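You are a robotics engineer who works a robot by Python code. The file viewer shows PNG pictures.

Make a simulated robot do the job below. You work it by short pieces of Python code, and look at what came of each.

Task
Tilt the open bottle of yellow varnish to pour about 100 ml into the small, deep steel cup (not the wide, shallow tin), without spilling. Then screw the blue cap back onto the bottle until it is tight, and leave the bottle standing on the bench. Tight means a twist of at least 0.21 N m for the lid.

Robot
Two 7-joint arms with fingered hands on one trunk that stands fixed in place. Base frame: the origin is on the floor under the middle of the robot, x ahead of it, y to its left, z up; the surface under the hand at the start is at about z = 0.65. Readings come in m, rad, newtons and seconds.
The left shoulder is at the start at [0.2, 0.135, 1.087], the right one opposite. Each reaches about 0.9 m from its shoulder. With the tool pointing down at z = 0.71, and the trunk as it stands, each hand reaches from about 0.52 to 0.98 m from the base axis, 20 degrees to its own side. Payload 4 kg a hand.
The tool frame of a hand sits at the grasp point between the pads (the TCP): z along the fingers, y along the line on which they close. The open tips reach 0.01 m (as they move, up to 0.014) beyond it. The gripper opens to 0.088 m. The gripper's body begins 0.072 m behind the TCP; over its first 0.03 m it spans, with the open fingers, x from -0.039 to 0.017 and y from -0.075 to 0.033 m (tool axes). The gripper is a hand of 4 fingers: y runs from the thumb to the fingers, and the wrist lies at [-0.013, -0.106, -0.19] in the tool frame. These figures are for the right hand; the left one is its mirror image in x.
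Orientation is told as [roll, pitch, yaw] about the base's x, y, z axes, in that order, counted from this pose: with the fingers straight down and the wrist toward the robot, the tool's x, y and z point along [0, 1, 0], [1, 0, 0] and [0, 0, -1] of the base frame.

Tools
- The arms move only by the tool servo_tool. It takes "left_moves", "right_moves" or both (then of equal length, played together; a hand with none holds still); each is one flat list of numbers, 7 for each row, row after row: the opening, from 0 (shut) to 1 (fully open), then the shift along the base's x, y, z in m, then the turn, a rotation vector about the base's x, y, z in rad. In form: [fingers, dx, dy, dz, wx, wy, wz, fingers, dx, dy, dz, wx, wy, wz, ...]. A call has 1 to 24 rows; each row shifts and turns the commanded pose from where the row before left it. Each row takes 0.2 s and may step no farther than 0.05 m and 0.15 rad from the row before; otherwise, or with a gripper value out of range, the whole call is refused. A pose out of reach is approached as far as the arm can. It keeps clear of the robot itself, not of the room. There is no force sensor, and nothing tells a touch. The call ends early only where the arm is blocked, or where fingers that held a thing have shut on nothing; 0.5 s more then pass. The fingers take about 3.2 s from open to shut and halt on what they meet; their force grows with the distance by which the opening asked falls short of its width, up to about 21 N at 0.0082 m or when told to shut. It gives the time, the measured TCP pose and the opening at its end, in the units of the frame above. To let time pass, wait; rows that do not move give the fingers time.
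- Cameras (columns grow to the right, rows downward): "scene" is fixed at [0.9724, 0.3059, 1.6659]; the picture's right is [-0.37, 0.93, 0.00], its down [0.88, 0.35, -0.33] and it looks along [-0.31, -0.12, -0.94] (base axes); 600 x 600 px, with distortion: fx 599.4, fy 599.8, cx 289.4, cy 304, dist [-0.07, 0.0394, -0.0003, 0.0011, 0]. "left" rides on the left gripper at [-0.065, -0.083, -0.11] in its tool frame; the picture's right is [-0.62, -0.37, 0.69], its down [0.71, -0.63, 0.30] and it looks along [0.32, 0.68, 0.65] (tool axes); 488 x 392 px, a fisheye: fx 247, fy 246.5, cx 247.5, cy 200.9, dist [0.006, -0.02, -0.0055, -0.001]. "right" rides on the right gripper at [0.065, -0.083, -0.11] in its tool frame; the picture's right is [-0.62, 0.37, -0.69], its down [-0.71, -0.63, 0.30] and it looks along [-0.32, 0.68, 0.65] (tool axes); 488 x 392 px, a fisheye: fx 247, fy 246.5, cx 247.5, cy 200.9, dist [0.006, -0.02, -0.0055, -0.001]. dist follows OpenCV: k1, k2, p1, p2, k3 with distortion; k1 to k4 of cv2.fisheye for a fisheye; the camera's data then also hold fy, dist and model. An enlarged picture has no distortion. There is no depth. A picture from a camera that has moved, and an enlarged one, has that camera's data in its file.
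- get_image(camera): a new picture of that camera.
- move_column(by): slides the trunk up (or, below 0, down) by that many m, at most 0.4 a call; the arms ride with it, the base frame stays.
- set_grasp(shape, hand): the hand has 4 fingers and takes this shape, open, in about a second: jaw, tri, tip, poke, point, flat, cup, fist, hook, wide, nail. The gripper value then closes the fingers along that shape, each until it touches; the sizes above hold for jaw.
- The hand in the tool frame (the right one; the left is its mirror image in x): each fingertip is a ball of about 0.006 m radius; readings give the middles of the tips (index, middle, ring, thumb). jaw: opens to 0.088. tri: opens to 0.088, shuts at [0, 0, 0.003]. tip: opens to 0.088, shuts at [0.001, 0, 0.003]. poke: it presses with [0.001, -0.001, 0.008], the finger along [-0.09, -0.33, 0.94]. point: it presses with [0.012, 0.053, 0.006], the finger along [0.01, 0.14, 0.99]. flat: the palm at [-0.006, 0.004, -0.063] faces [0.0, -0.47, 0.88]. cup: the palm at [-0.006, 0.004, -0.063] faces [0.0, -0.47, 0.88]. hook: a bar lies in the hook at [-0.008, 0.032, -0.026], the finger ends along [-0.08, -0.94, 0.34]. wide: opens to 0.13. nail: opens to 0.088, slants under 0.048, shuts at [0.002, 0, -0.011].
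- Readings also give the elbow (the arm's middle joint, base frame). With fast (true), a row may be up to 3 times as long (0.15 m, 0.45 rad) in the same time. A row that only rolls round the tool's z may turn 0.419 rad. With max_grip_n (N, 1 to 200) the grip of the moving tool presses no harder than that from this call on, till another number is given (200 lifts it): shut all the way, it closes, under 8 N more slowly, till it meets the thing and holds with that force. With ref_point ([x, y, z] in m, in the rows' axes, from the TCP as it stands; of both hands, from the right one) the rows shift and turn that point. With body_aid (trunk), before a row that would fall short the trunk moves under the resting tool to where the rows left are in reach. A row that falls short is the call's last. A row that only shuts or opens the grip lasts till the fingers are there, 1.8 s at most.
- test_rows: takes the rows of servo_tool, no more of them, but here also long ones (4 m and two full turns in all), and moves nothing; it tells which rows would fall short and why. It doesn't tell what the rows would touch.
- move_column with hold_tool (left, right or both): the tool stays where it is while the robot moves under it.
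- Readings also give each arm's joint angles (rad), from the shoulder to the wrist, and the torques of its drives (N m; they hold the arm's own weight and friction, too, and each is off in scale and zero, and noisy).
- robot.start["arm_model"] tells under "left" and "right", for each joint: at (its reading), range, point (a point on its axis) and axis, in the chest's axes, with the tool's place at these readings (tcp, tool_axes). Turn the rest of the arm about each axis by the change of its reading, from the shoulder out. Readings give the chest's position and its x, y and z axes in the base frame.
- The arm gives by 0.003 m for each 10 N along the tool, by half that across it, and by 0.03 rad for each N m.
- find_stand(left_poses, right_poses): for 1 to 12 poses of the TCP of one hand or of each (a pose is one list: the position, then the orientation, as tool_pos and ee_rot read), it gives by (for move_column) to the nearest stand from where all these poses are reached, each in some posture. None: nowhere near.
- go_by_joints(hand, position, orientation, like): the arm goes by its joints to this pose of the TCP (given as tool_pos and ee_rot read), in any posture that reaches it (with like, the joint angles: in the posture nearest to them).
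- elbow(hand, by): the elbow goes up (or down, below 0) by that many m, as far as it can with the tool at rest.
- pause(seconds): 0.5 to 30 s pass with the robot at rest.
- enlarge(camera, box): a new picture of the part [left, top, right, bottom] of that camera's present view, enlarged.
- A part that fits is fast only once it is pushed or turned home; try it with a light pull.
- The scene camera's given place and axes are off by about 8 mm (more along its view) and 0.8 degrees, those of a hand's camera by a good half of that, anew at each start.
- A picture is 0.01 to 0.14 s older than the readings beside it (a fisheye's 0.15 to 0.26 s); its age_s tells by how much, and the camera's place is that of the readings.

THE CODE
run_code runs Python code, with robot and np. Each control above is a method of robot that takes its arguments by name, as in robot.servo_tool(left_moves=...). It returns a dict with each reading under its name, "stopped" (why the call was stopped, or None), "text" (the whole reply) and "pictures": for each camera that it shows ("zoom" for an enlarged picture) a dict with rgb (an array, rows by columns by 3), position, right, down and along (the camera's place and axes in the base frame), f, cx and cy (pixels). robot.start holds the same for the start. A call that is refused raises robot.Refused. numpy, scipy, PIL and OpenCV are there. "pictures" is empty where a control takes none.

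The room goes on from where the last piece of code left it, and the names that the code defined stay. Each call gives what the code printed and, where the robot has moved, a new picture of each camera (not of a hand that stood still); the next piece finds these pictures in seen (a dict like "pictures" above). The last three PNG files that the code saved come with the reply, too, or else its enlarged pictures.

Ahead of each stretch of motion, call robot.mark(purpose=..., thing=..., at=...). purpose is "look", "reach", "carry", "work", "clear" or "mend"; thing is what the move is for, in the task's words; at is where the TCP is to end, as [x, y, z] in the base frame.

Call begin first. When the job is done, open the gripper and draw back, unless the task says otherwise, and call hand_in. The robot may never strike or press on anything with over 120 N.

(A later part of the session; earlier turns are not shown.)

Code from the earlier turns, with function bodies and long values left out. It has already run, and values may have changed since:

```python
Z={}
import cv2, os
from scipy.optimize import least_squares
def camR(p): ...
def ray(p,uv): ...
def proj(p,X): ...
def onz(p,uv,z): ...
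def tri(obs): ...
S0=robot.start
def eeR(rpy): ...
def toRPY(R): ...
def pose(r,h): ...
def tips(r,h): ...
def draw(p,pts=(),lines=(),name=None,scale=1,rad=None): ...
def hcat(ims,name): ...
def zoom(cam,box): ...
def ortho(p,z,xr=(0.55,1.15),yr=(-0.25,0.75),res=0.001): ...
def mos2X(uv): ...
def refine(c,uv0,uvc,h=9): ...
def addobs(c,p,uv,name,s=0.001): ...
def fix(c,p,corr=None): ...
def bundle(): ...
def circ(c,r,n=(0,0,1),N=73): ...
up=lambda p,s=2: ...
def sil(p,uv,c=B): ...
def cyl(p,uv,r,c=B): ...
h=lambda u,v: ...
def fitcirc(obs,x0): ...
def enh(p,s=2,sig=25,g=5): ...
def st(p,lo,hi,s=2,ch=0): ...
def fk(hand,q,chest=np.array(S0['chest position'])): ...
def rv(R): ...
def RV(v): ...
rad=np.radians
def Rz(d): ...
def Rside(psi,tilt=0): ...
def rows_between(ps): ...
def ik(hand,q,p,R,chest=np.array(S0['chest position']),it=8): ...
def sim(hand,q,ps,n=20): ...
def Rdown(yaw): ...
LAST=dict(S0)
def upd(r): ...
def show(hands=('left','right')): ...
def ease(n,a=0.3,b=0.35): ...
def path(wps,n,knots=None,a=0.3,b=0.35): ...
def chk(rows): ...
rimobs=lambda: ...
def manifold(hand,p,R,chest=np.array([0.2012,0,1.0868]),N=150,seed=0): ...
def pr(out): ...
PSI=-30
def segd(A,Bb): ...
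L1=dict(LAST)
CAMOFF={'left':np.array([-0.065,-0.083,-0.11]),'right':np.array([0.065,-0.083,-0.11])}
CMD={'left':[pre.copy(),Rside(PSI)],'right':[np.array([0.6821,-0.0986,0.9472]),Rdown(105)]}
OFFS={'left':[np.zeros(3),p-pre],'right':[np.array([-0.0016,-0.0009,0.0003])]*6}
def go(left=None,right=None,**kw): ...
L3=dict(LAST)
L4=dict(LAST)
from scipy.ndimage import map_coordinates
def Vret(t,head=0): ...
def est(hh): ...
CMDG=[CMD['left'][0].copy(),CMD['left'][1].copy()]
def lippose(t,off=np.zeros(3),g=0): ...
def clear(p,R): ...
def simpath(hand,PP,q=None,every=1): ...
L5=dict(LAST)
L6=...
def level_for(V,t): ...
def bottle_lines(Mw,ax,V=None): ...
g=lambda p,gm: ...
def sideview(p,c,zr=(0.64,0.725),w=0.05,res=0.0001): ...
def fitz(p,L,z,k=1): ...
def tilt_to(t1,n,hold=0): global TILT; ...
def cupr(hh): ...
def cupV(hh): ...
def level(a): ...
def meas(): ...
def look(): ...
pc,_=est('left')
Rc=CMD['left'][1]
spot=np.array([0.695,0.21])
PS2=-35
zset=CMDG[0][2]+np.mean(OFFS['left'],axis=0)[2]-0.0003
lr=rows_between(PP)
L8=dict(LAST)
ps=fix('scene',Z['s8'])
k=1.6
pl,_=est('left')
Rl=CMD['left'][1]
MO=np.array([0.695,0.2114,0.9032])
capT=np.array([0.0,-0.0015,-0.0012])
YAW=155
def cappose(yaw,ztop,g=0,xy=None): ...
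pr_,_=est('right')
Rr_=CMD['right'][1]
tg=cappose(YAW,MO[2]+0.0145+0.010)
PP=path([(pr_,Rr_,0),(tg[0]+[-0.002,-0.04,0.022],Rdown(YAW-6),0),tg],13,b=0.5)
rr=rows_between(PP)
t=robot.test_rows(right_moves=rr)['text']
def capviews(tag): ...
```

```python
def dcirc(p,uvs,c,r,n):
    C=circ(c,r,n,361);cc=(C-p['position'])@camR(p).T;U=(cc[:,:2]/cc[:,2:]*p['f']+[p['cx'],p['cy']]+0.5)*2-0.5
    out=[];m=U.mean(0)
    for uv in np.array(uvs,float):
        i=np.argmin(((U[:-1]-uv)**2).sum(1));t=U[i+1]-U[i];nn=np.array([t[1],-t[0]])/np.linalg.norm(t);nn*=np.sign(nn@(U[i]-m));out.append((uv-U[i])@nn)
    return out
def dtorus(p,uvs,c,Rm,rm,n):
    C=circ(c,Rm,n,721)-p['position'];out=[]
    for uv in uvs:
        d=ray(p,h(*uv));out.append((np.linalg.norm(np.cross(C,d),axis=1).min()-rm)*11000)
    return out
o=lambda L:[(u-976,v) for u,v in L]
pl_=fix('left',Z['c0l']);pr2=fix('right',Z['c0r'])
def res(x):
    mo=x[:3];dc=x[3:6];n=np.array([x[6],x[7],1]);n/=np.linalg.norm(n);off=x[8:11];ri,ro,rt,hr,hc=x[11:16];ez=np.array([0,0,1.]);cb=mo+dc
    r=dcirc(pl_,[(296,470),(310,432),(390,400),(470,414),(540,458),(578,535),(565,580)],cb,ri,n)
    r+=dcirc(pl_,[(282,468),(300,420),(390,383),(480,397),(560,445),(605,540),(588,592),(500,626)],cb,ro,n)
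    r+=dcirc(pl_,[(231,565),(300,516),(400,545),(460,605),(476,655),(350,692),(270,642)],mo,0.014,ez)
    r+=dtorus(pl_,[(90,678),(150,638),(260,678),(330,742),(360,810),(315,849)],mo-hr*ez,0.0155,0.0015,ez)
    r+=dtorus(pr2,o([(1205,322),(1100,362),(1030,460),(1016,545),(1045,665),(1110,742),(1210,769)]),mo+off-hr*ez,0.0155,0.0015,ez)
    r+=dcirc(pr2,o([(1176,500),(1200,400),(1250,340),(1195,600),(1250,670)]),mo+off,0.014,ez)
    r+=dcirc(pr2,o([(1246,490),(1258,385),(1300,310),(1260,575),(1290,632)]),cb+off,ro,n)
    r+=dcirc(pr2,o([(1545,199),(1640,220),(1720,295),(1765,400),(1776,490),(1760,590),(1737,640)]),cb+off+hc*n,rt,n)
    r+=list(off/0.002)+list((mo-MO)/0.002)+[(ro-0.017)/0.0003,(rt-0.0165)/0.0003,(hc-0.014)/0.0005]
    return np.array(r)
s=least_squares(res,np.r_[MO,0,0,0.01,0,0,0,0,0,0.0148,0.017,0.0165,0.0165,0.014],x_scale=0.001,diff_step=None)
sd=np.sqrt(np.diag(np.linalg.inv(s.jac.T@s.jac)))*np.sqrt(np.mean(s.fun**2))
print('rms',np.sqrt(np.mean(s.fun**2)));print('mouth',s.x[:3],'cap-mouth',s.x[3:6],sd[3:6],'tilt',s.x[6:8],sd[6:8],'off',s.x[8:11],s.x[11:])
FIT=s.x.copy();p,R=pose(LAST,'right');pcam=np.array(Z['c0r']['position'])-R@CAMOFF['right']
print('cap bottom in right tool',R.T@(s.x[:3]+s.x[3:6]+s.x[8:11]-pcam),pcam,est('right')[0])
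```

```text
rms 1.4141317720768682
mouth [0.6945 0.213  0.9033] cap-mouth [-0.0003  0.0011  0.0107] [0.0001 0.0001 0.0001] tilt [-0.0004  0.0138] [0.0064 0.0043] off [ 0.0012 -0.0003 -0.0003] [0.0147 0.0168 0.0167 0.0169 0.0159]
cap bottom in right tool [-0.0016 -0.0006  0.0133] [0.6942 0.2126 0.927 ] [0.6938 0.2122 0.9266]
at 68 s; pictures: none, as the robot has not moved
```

```python
rr=[0,0.0002,-0.0007,-0.002,0,0,0, 0,0.0001,-0.0004,-0.004,0,0,0, 0,0,0,-0.004,0,0,0, 0,0,0,-0.003,0,0,0, 0,0,0,-0.002,0,0,0, 0,0,0,-0.0015,0,0,0]
go(right=rr);show();capviews('c1')
```

```text
right reading - command [-0.0027 -0.0019 -0.0001] [-0.0009 -0.0018 -0.0103]
t 69.2 stopped None chest [0.2019, 0.0005, 1.0873]
left [0.6942, 0.2097, 0.7737] [-1.572, 0.002, 0.964] open 0.076 
  tips [[-0.005, 0.0428, 0.0047], [0.009, 0.0417, 0.0039], [0.023, 0.0429, 0.0009], [0.0004, -0.0407, 0.004]] 
  q [0.747, 1.569, 0.346, 1.977, 2.48, 1.669, -2.089] tau [-0.08, -15.89, 2.79, 0.16, -0.28, 0.69, -0.02] elbow [0.4748, 0.3723, 1.0544]
right [0.6928, 0.2099, 0.9096] [0.0, 0.002, 2.695] open 0.0249 
  tips [[0.0071, 0.0182, 0.0036], [-0.0068, 0.0177, 0.0033], [-0.0207, -0.0036, -0.0552], [0.0002, -0.0207, 0.0033]] 
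  q [-0.185, 1.503, 1.426, 0.642, -0.798, 1.724, -1.838] tau [1.35, -20.51, 3.8, -1.39, 0.51, 0.37, -0.01] elbow [0.5467, -0.0335, 1.1036]
at 69 s; pictures: scene, right, a.png, b.png
```

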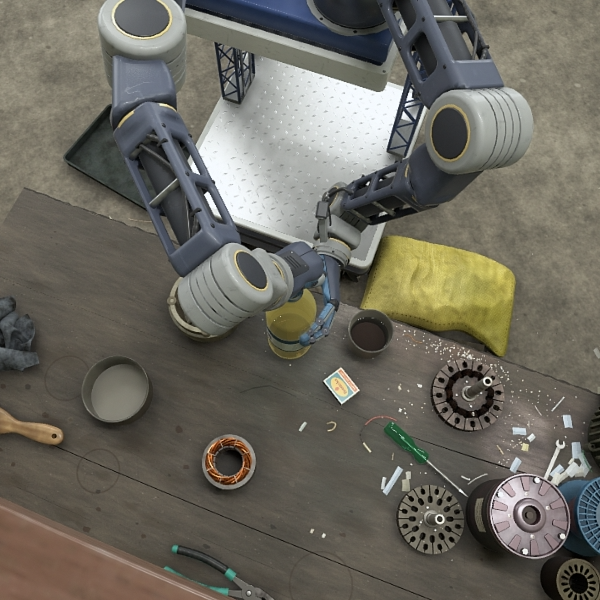

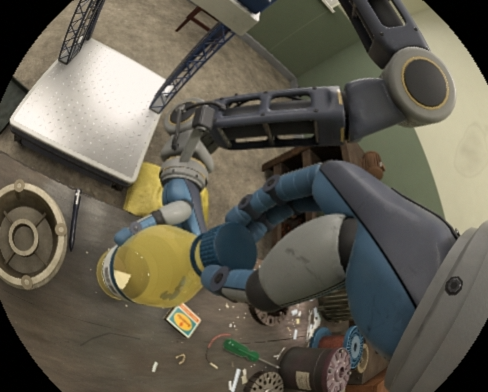

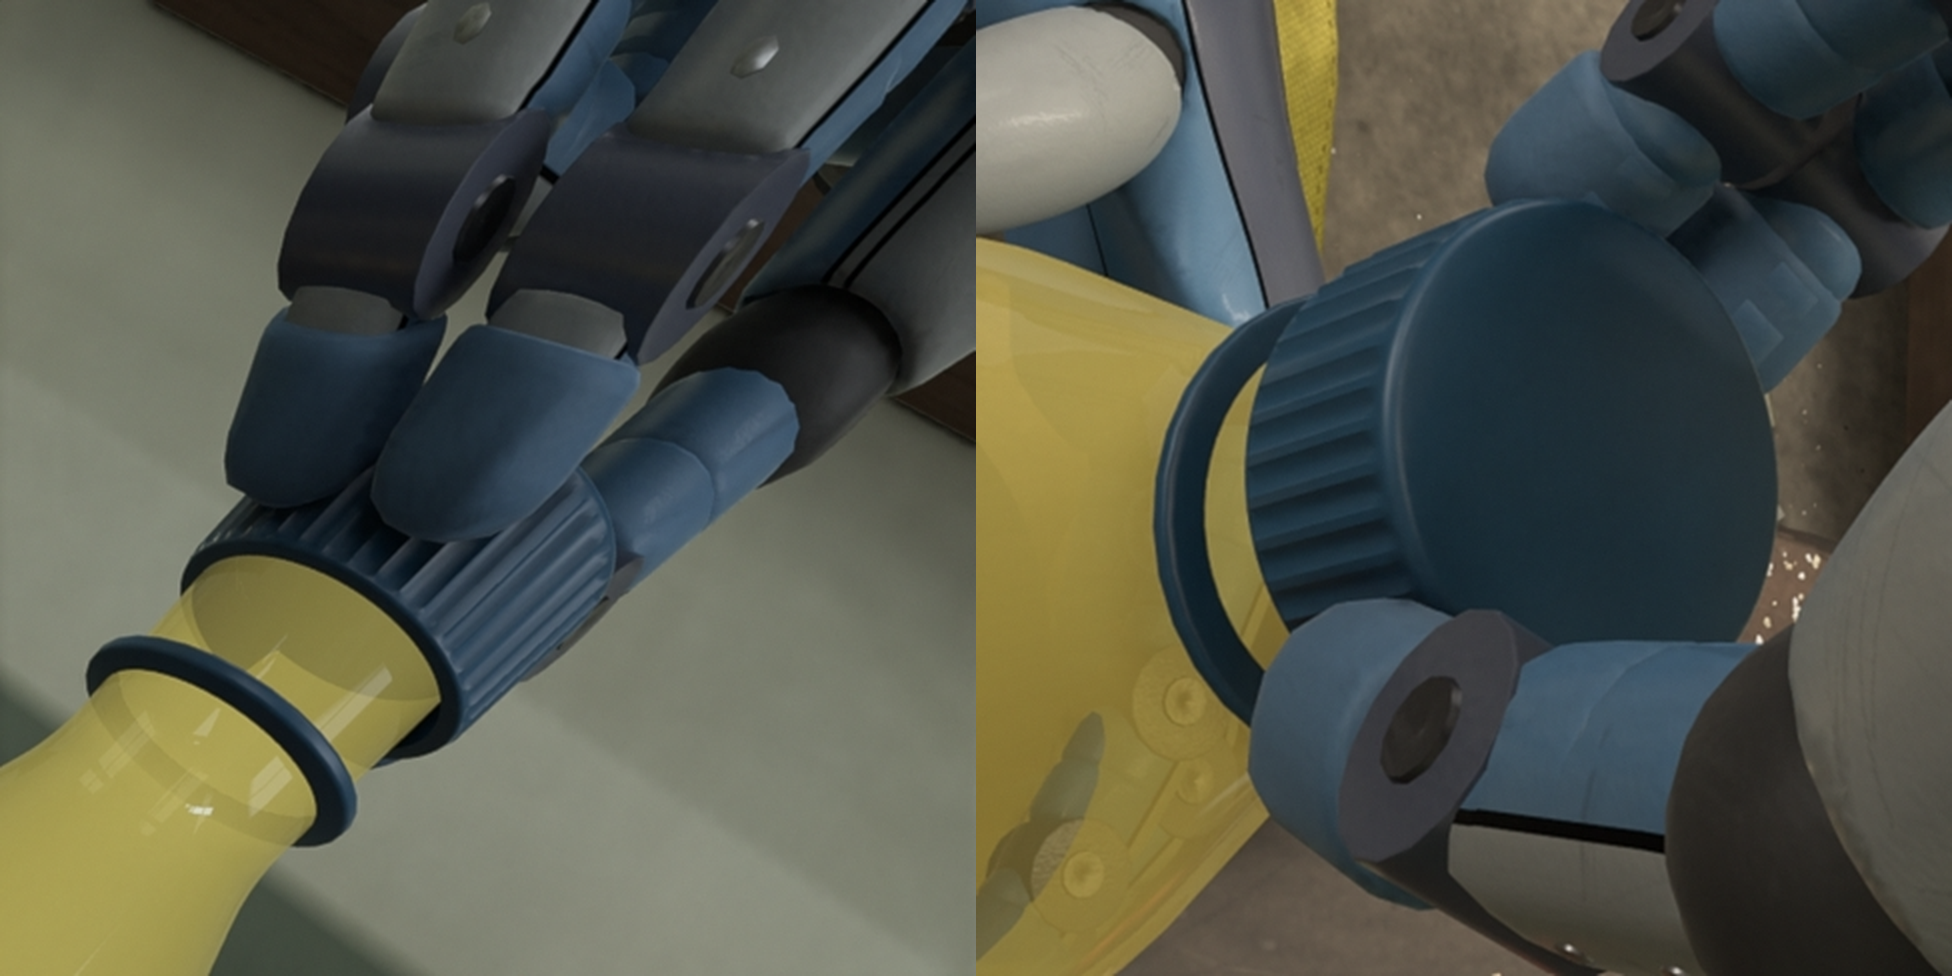

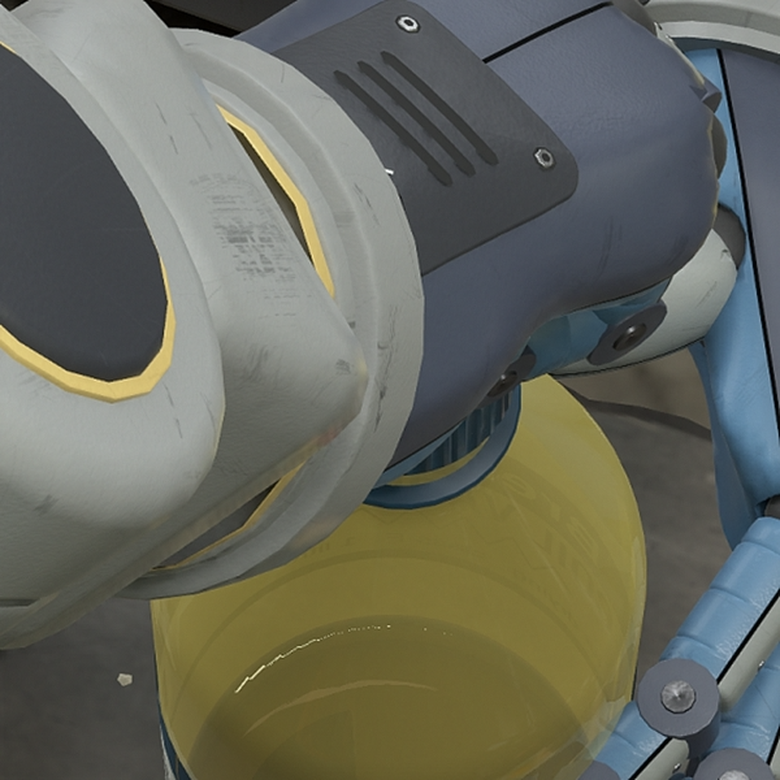

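```python
rr=[0,0.0005,0.0002,-0.002,0,0,0, 0,0.0002,0,-0.0015,0,0,0, 0,0,0,-0.0008,0,0,0]
go(right=rr);show();capviews('c2')
```

```text
right reading - command [-0.0019 -0.0009  0.0007] [-0.0009 -0.0018 -0.0093]
t 70.0 stopped None chest [0.2019, 0.0005, 1.0873]
left [0.6944, 0.2099, 0.7738] [-1.572, 0.001, 0.966] open 0.076 
  tips [[-0.005, 0.0428, 0.0047], [0.009, 0.0417, 0.0039], [0.0227, 0.0434, 0.0002], [0.0004, -0.0407, 0.004]] 
  q [0.747, 1.569, 0.346, 1.977, 2.48, 1.669, -2.089] tau [-0.07, -15.86, 2.57, 0.43, -0.43, 0.57, 0.05] elbow [0.4748, 0.3723, 1.0544]
right [0.6943, 0.2111, 0.9061] [0.0, 0.002, 2.696] open 0.0249 
  tips [[0.0071, 0.0182, 0.0036], [-0.0068, 0.0177, 0.0033], [-0.0207, -0.0036, -0.0552], [0.0002, -0.0207, 0.0033]] 
  q [-0.197, 1.51, 1.422, 0.618, -0.799, 1.73, -1.85] tau [0.96, -19.61, 3.25, -1.93, 0.38, 0.13, -0.02] elbow [0.547, -0.0282, 1.1039]
at 70 s; pictures: scene, right, a.png, b.png
```

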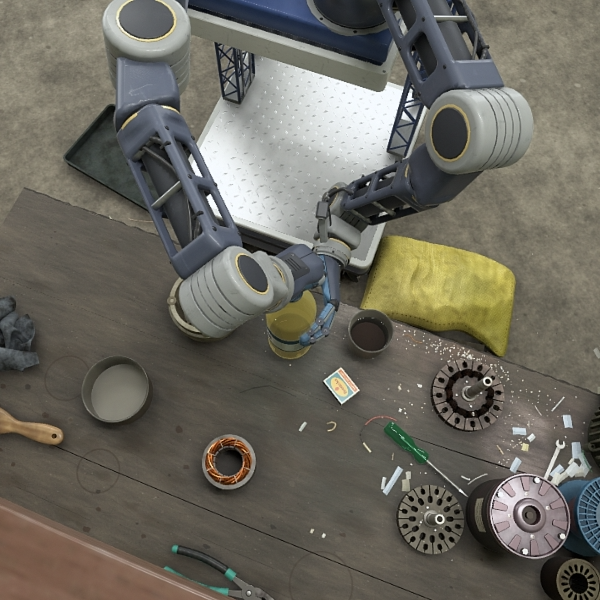

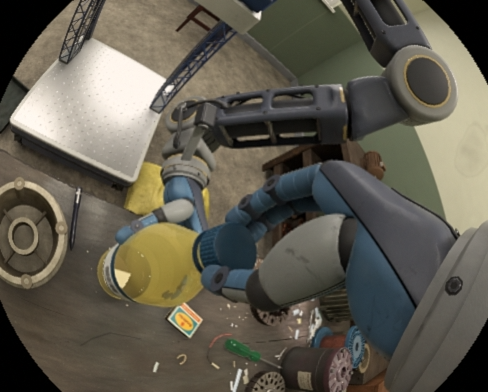

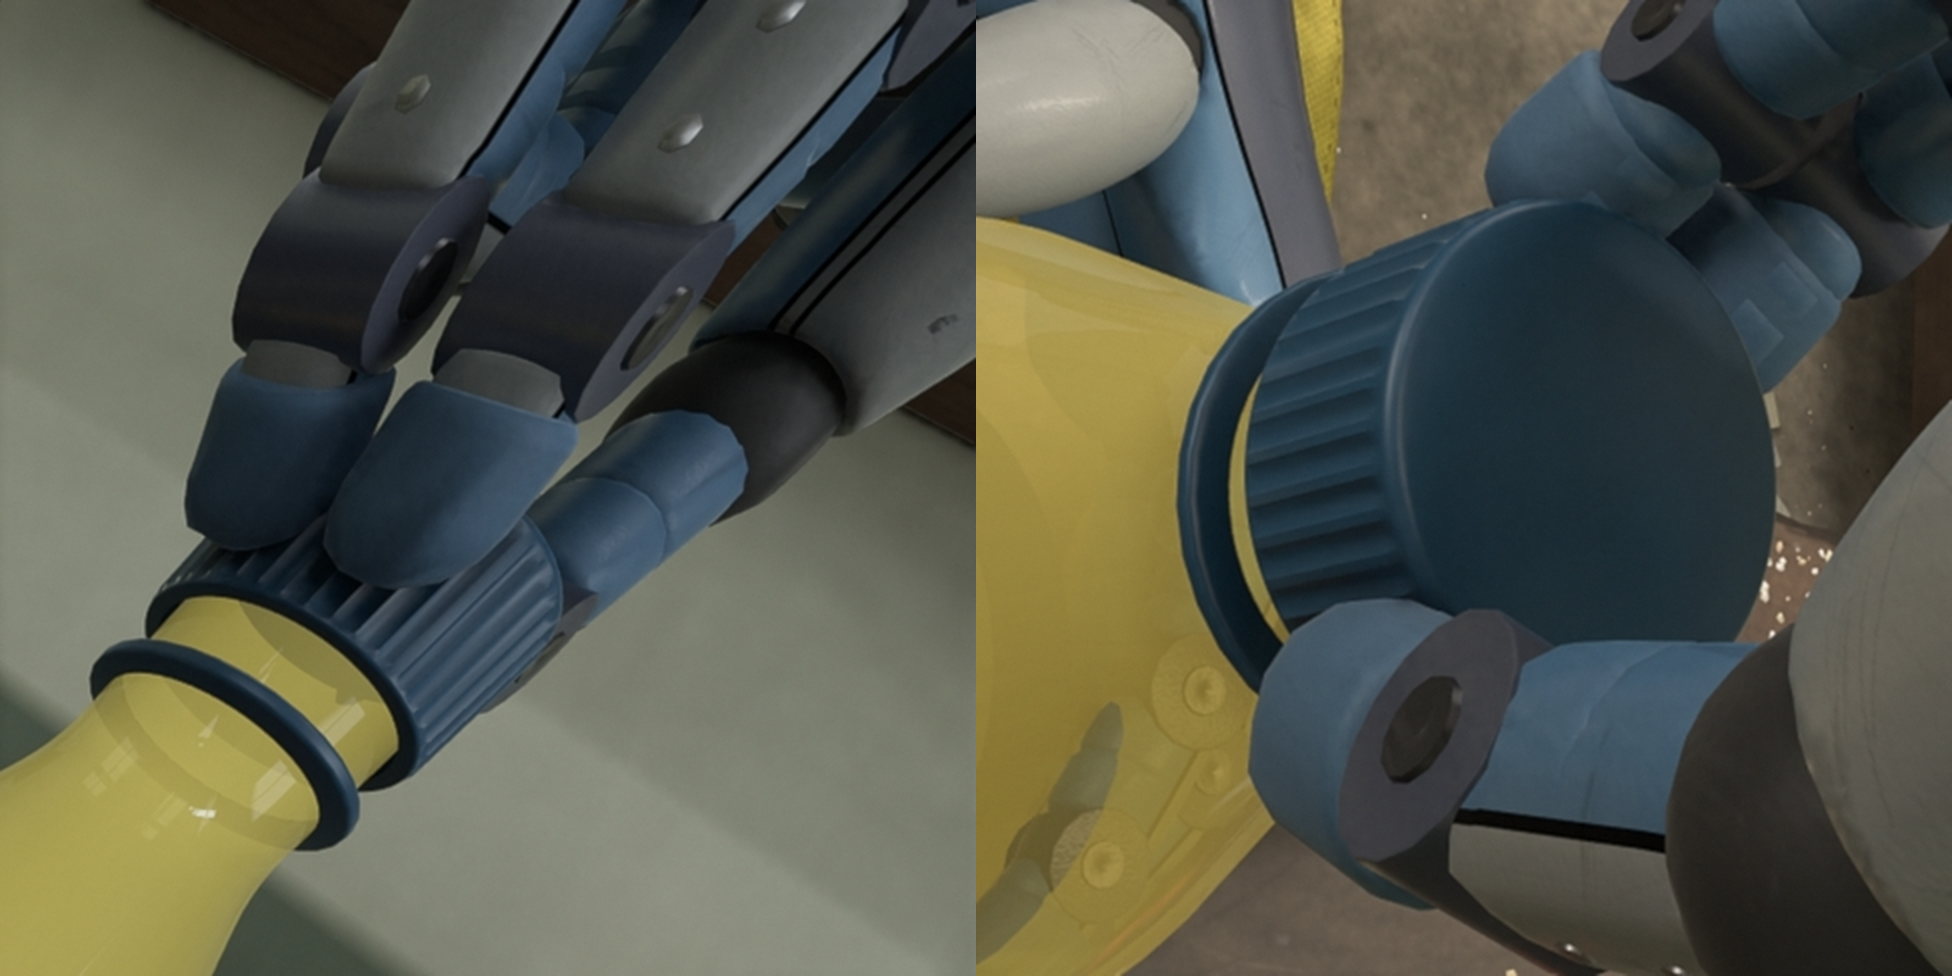

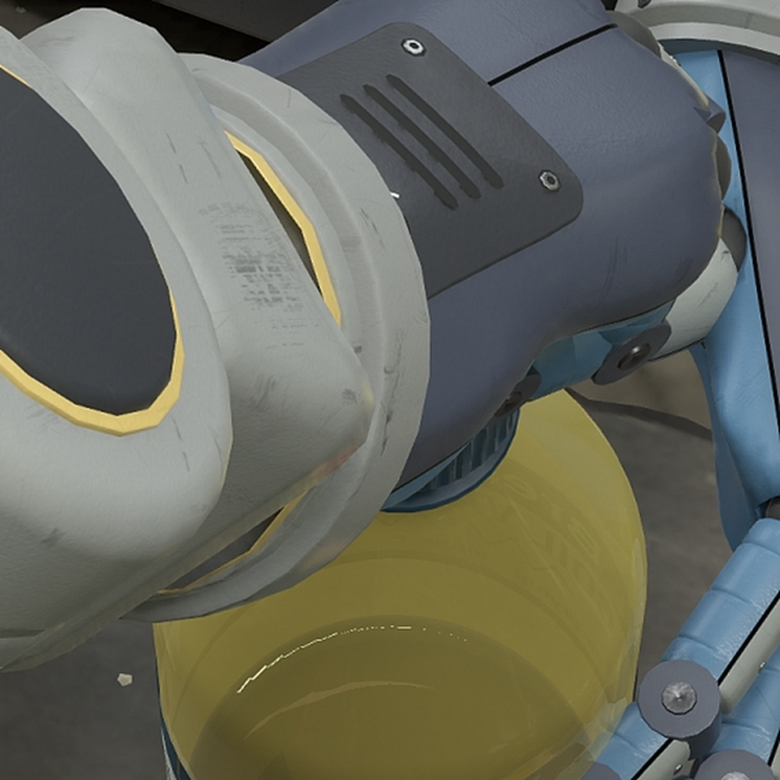

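```python
def gap(zl):
    p=dict(pl_);a=np.asarray(zl['rgb']).astype(float);Y=cv2.GaussianBlur(a[...,0]-a[...,2],(0,0),0.6)
    mo=FIT[:3];a0=np.arctan2(*(p['position'][:2]-mo[:2])[::-1]);zs=np.arange(-0.03,0.004,0.00005);out=[]
    for da in(-45,-20,0,20,45):
        xy=mo[:2]+0.014*np.array([np.cos(a0+rad(da)),np.sin(a0+rad(da))]);uv=proj(p,np.c_[np.tile(xy,(len(zs),1)),mo[2]+zs])
        v=map_coordinates(Y,[uv[:,1],uv[:,0]],order=1)>28;e=zs[1:][v[1:]!=v[:-1]];out.append((e[:3]*1000).round(2).tolist())
    return out
print('c1',gap(Z['c1l']));print('c2',gap(Z['c2l']))
go(right=[0,0,0,-0.0012,0,0,0, 0,0,0,-0.0008,0,0,0]);show();capviews('c3');print('c3',gap(Z['c3l']))
```

```text
c1 [[-17.7, -14.35, -4.35], [-17.85, -14.7, -4.55], [-17.9, -14.85, -4.55], [-17.95, -14.9, -4.55], [-18.1, -14.6, -4.4]]
c2 [[-17.95, -14.55, -8.95], [-17.95, -14.9, -9.15], [-17.95, -14.95, -9.15], [-18.0, -14.9, -9.15], [-18.0, -14.55, -8.95]]
right reading - command [-0.0016 -0.0008  0.0023] [ 0.0018 -0.0009 -0.0093]
t 70.7 stopped None chest [0.2018, 0.0005, 1.0874]
left [0.6946, 0.2099, 0.7737] [-1.572, 0.002, 0.966] open 0.076 
  tips [[-0.005, 0.0428, 0.0047], [0.009, 0.0417, 0.0039], [0.0227, 0.0434, 0.0002], [0.0004, -0.0407, 0.004]] 
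  q [0.747, 1.571, 0.346, 1.976, 2.48, 1.669, -2.089] tau [0.14, -15.8, 2.52, 1.02, -0.46, 0.45, -0.01] elbow [0.4719, 0.37, 1.0534]
right [0.6946, 0.2112, 0.9057] [-0.002, 0.0, 2.696] open 0.0249 
  tips [[0.0071, 0.0182, 0.0036], [-0.0068, 0.0177, 0.0033], [-0.0207, -0.0036, -0.0552], [0.0002, -0.0207, 0.0033]] 
  q [-0.199, 1.511, 1.421, 0.613, -0.799, 1.73, -1.854] tau [1.41, -18.19, 2.84, -1.65, -0.08, 0.06, -0.06] elbow [0.5451, -0.0282, 1.1023]
c3 [[-17.95, -14.6, -9.0], [-18.0, -14.95, -9.2], [-18.05, -15.0, -9.25], [-18.05, -14.95, -9.25], [-18.15, -14.65, -9.1]]
at 71 s; pictures: scene, a.png, b.png
```

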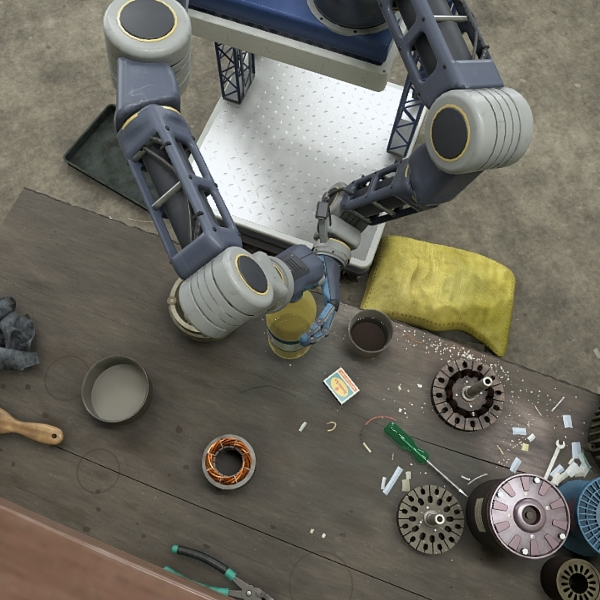

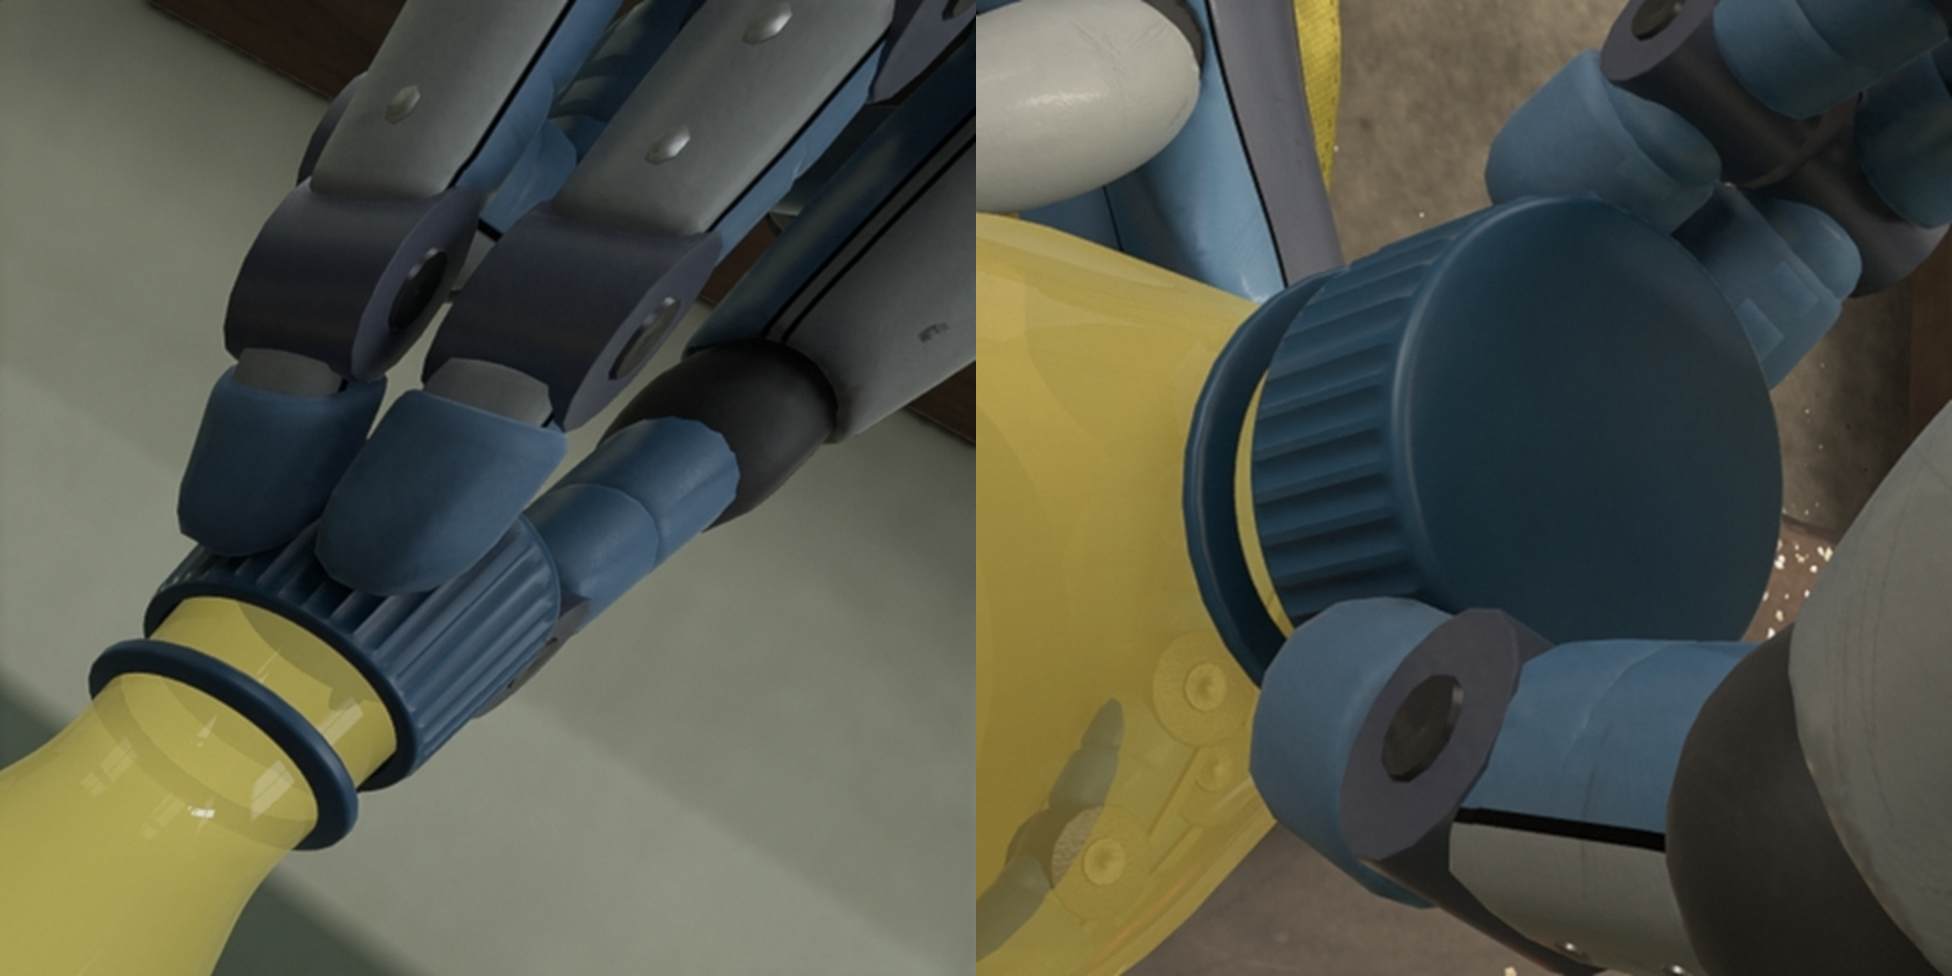

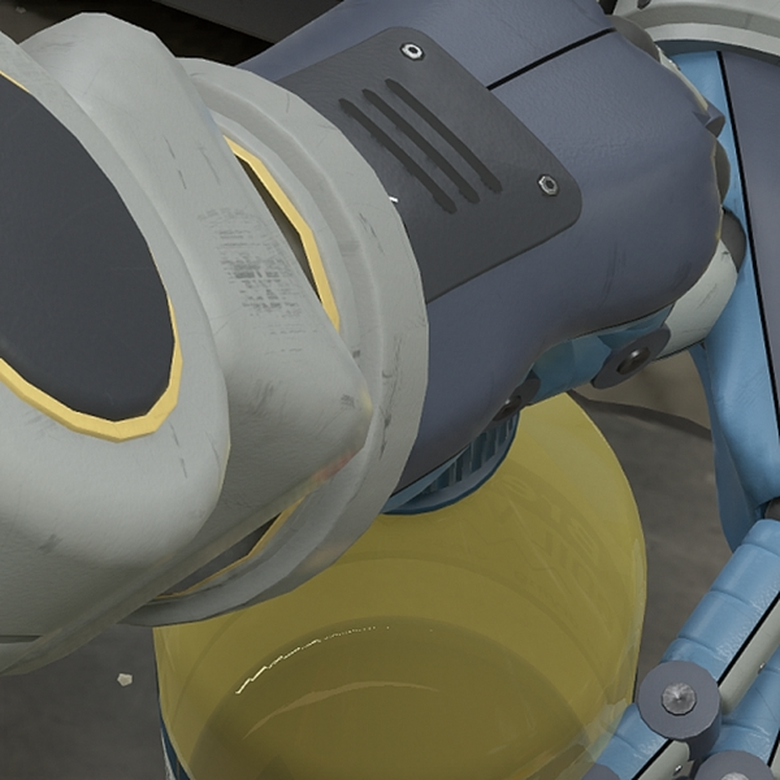

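```python
capA=np.array([-0.0007,-0.0011,0])
def turn(dyaw,n,dz=0,g=0,dxy=(0,0),a=0.25,b=0.25):
    p0,R_=CMD['right'];c=p0+R_@capA;PP=[]
    for s in ease(n,a,b):
        R=Rz(dyaw*s)@R_;PP.append((c+s*np.r_[dxy,dz]-R@capA,R,g))
    return rows_between(PP)
def wrench(hh,r):
    p,R,pts,axs=fk(hh,r[hh+'_joint angles']);return np.r_[np.cross(axs,p-pts).T,axs.T]
HIST=[dict(LAST)]
robot.mark(purpose='work',thing='screw the blue cap onto the bottle',at=[0.695,0.211,0.902])
rr=turn(-80,13,dz=-0.0004);t=robot.test_rows(right_moves=rr)['text'];print(chk(rr),t[:200])
if t.startswith('every'):
    go(right=rr);YAW-=80;HIST.append(dict(LAST));show();capviews('c4');print('c4',gap(Z['c4l']))
```

```text
(13, np.float64(0.0002), np.float64(0.1308)) every row is in reach
right fingertips at the last pose, as now bent (base frame): [[0.693, 0.232, 0.901], [0.707, 0.228, 0.901], [0.714, 0.203, 0.959], [0.69, 0.192, 0.901]]
right reading - command [-0.0022 -0.001   0.0019] [0. 0. 0.]
t 73.6 stopped None chest [0.2018, 0.0004, 1.0871]
left [0.6945, 0.2098, 0.7737] [-1.572, 0.002, 0.964] open 0.076 
  tips [[-0.005, 0.0428, 0.0047], [0.009, 0.0417, 0.0039], [0.0227, 0.0434, 0.0002], [0.0004, -0.0407, 0.004]] 
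  q [0.754, 1.573, 0.353, 1.976, 2.475, 1.663, -2.094] tau [-0.17, -15.89, 2.86, 0.76, -0.54, 0.58, 0.01] elbow [0.4724, 0.3729, 1.0481]
right [0.6949, 0.2124, 0.9049] [0.0, 0.0, 1.309] open 0.0257 
  tips [[0.0071, 0.018, 0.0024], [-0.0072, 0.0189, 0.0029], [-0.0207, -0.0036, -0.0552], [0.0009, -0.0205, 0.003]] 
  q [0.178, 1.185, 1.127, 1.564, -1.028, 0.522, -0.182] tau [1.81, -16.32, 4.85, -2.86, -0.03, -0.27, 0.05] elbow [0.5406, -0.1583, 1.2092]
c4 [[-17.85, -14.4, -9.7], [-17.95, -14.85, -10.0], [-18.0, -14.9, -10.05], [-18.05, -14.95, -10.1], [-18.2, -14.65, -10.05]]
at 74 s; pictures: scene, right, a.png, b.png
```

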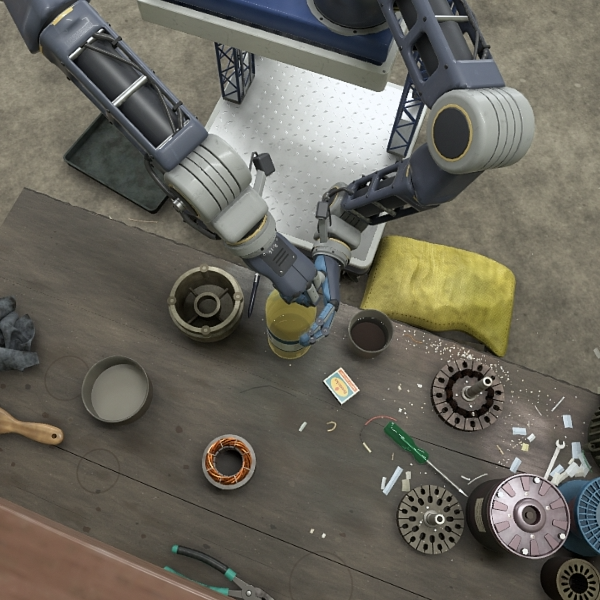

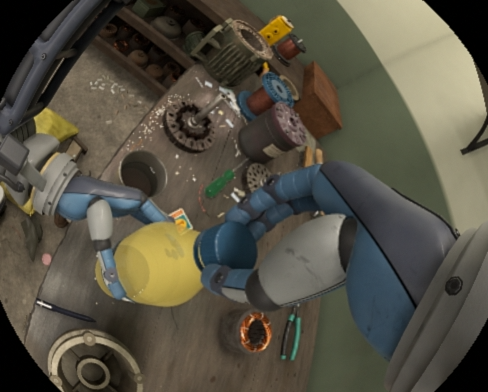

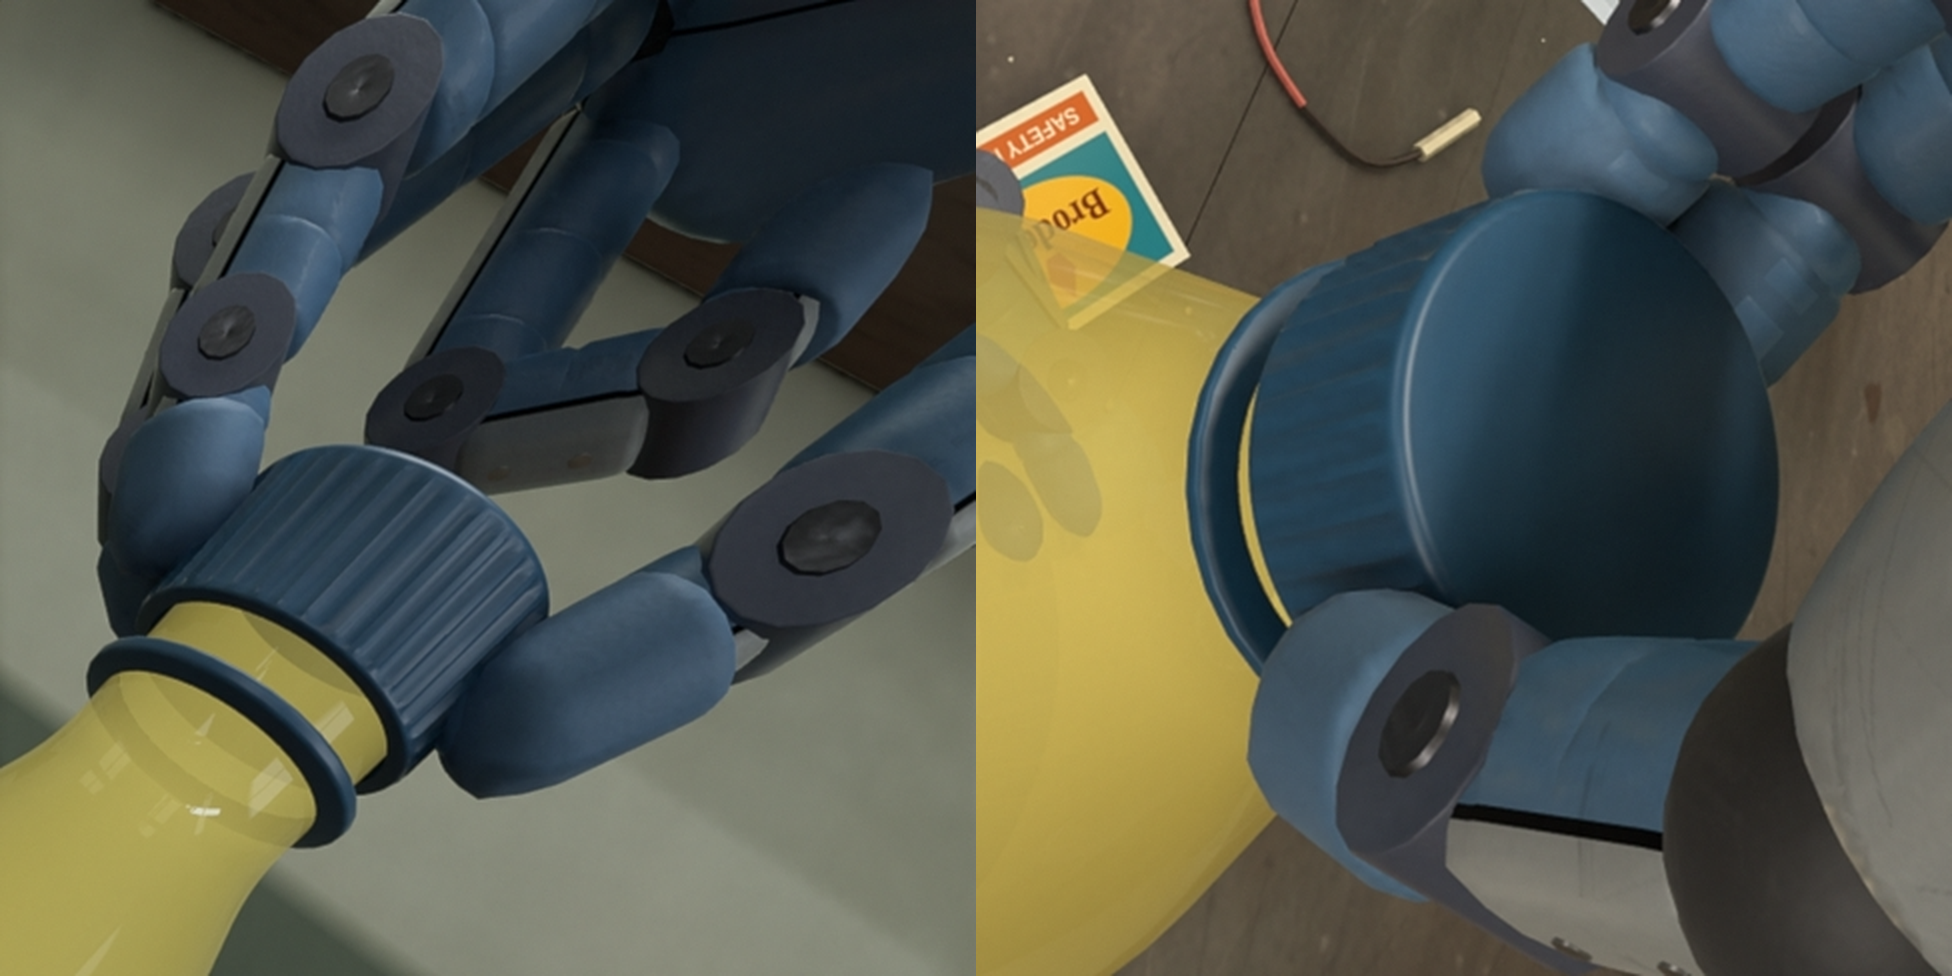

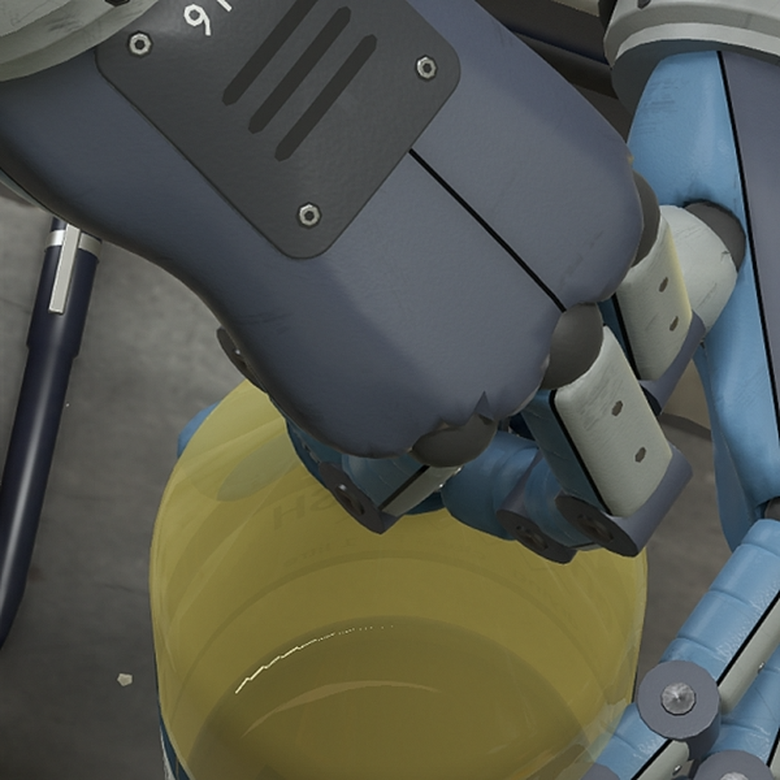

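```python
print(robot.test_rows(right_moves=turn(-175,24,dz=-0.0016,a=0,b=0))['text'][:300])
rr=turn(-90,22,dz=-0.0008,a=0.12,b=0.12);t=robot.test_rows(right_moves=rr)['text'];print(chk(rr),t[:200])
if t.startswith('every'):
    go(right=rr);YAW-=90;HIST.append(dict(LAST));show();capviews('c5');print('c5',gap(Z['c5l']))
```

```text
every row is in reach
right fingertips at the last pose, as now bent (base frame): [[0.701, 0.191, 0.898], [0.686, 0.193, 0.898], [0.676, 0.218, 0.956], [0.701, 0.23, 0.898]]
(22, np.float64(0.0001), np.float64(0.078)) every row is in reach
right fingertips at the last pose, as now bent (base frame): [[0.716, 0.215, 0.901], [0.713, 0.2, 0.901], [0.688, 0.193, 0.959], [0.678, 0.218, 0.901]]
right reading - command [-0.0023 -0.0009  0.0024] [-0.0001 -0.0041 -0.0012]
t 78.5 stopped None chest [0.2016, 0.0007, 1.0878]
left [0.6947, 0.2095, 0.7738] [-1.572, 0.002, 0.964] open 0.076 
  tips [[-0.005, 0.0428, 0.0047], [0.009, 0.0417, 0.0039], [0.0227, 0.0434, 0.0002], [0.0004, -0.0407, 0.004]] 
  q [0.752, 1.573, 0.353, 1.974, 2.475, 1.662, -2.094] tau [0.73, -15.62, 1.86, 0.77, -0.17, 0.77, -0.04] elbow [0.4721, 0.3732, 1.0488]
right [0.6965, 0.2117, 0.9046] [0.001, -0.004, -0.263] open 0.0258 
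  tips [[0.0071, 0.018, 0.0024], [-0.0072, 0.0189, 0.0029], [-0.0207, -0.0036, -0.0552], [0.0001, -0.0196, 0.003]] 
  q [-0.976, 0.848, -0.342, 1.583, -0.677, 0.49, 1.618] tau [1.88, -16.55, -2.5, -5.38, -0.22, 0.24, 0.0] elbow [0.3747, 0.0989, 1.3]
c5 [[-18.15, -14.7, -11.05], [-18.15, -15.05, -11.25], [-18.15, -15.1, -11.25], [-18.2, -15.1, -11.25], [-18.3, -14.75, -11.15]]
at 78 s; pictures: scene, right, a.png, b.png
```

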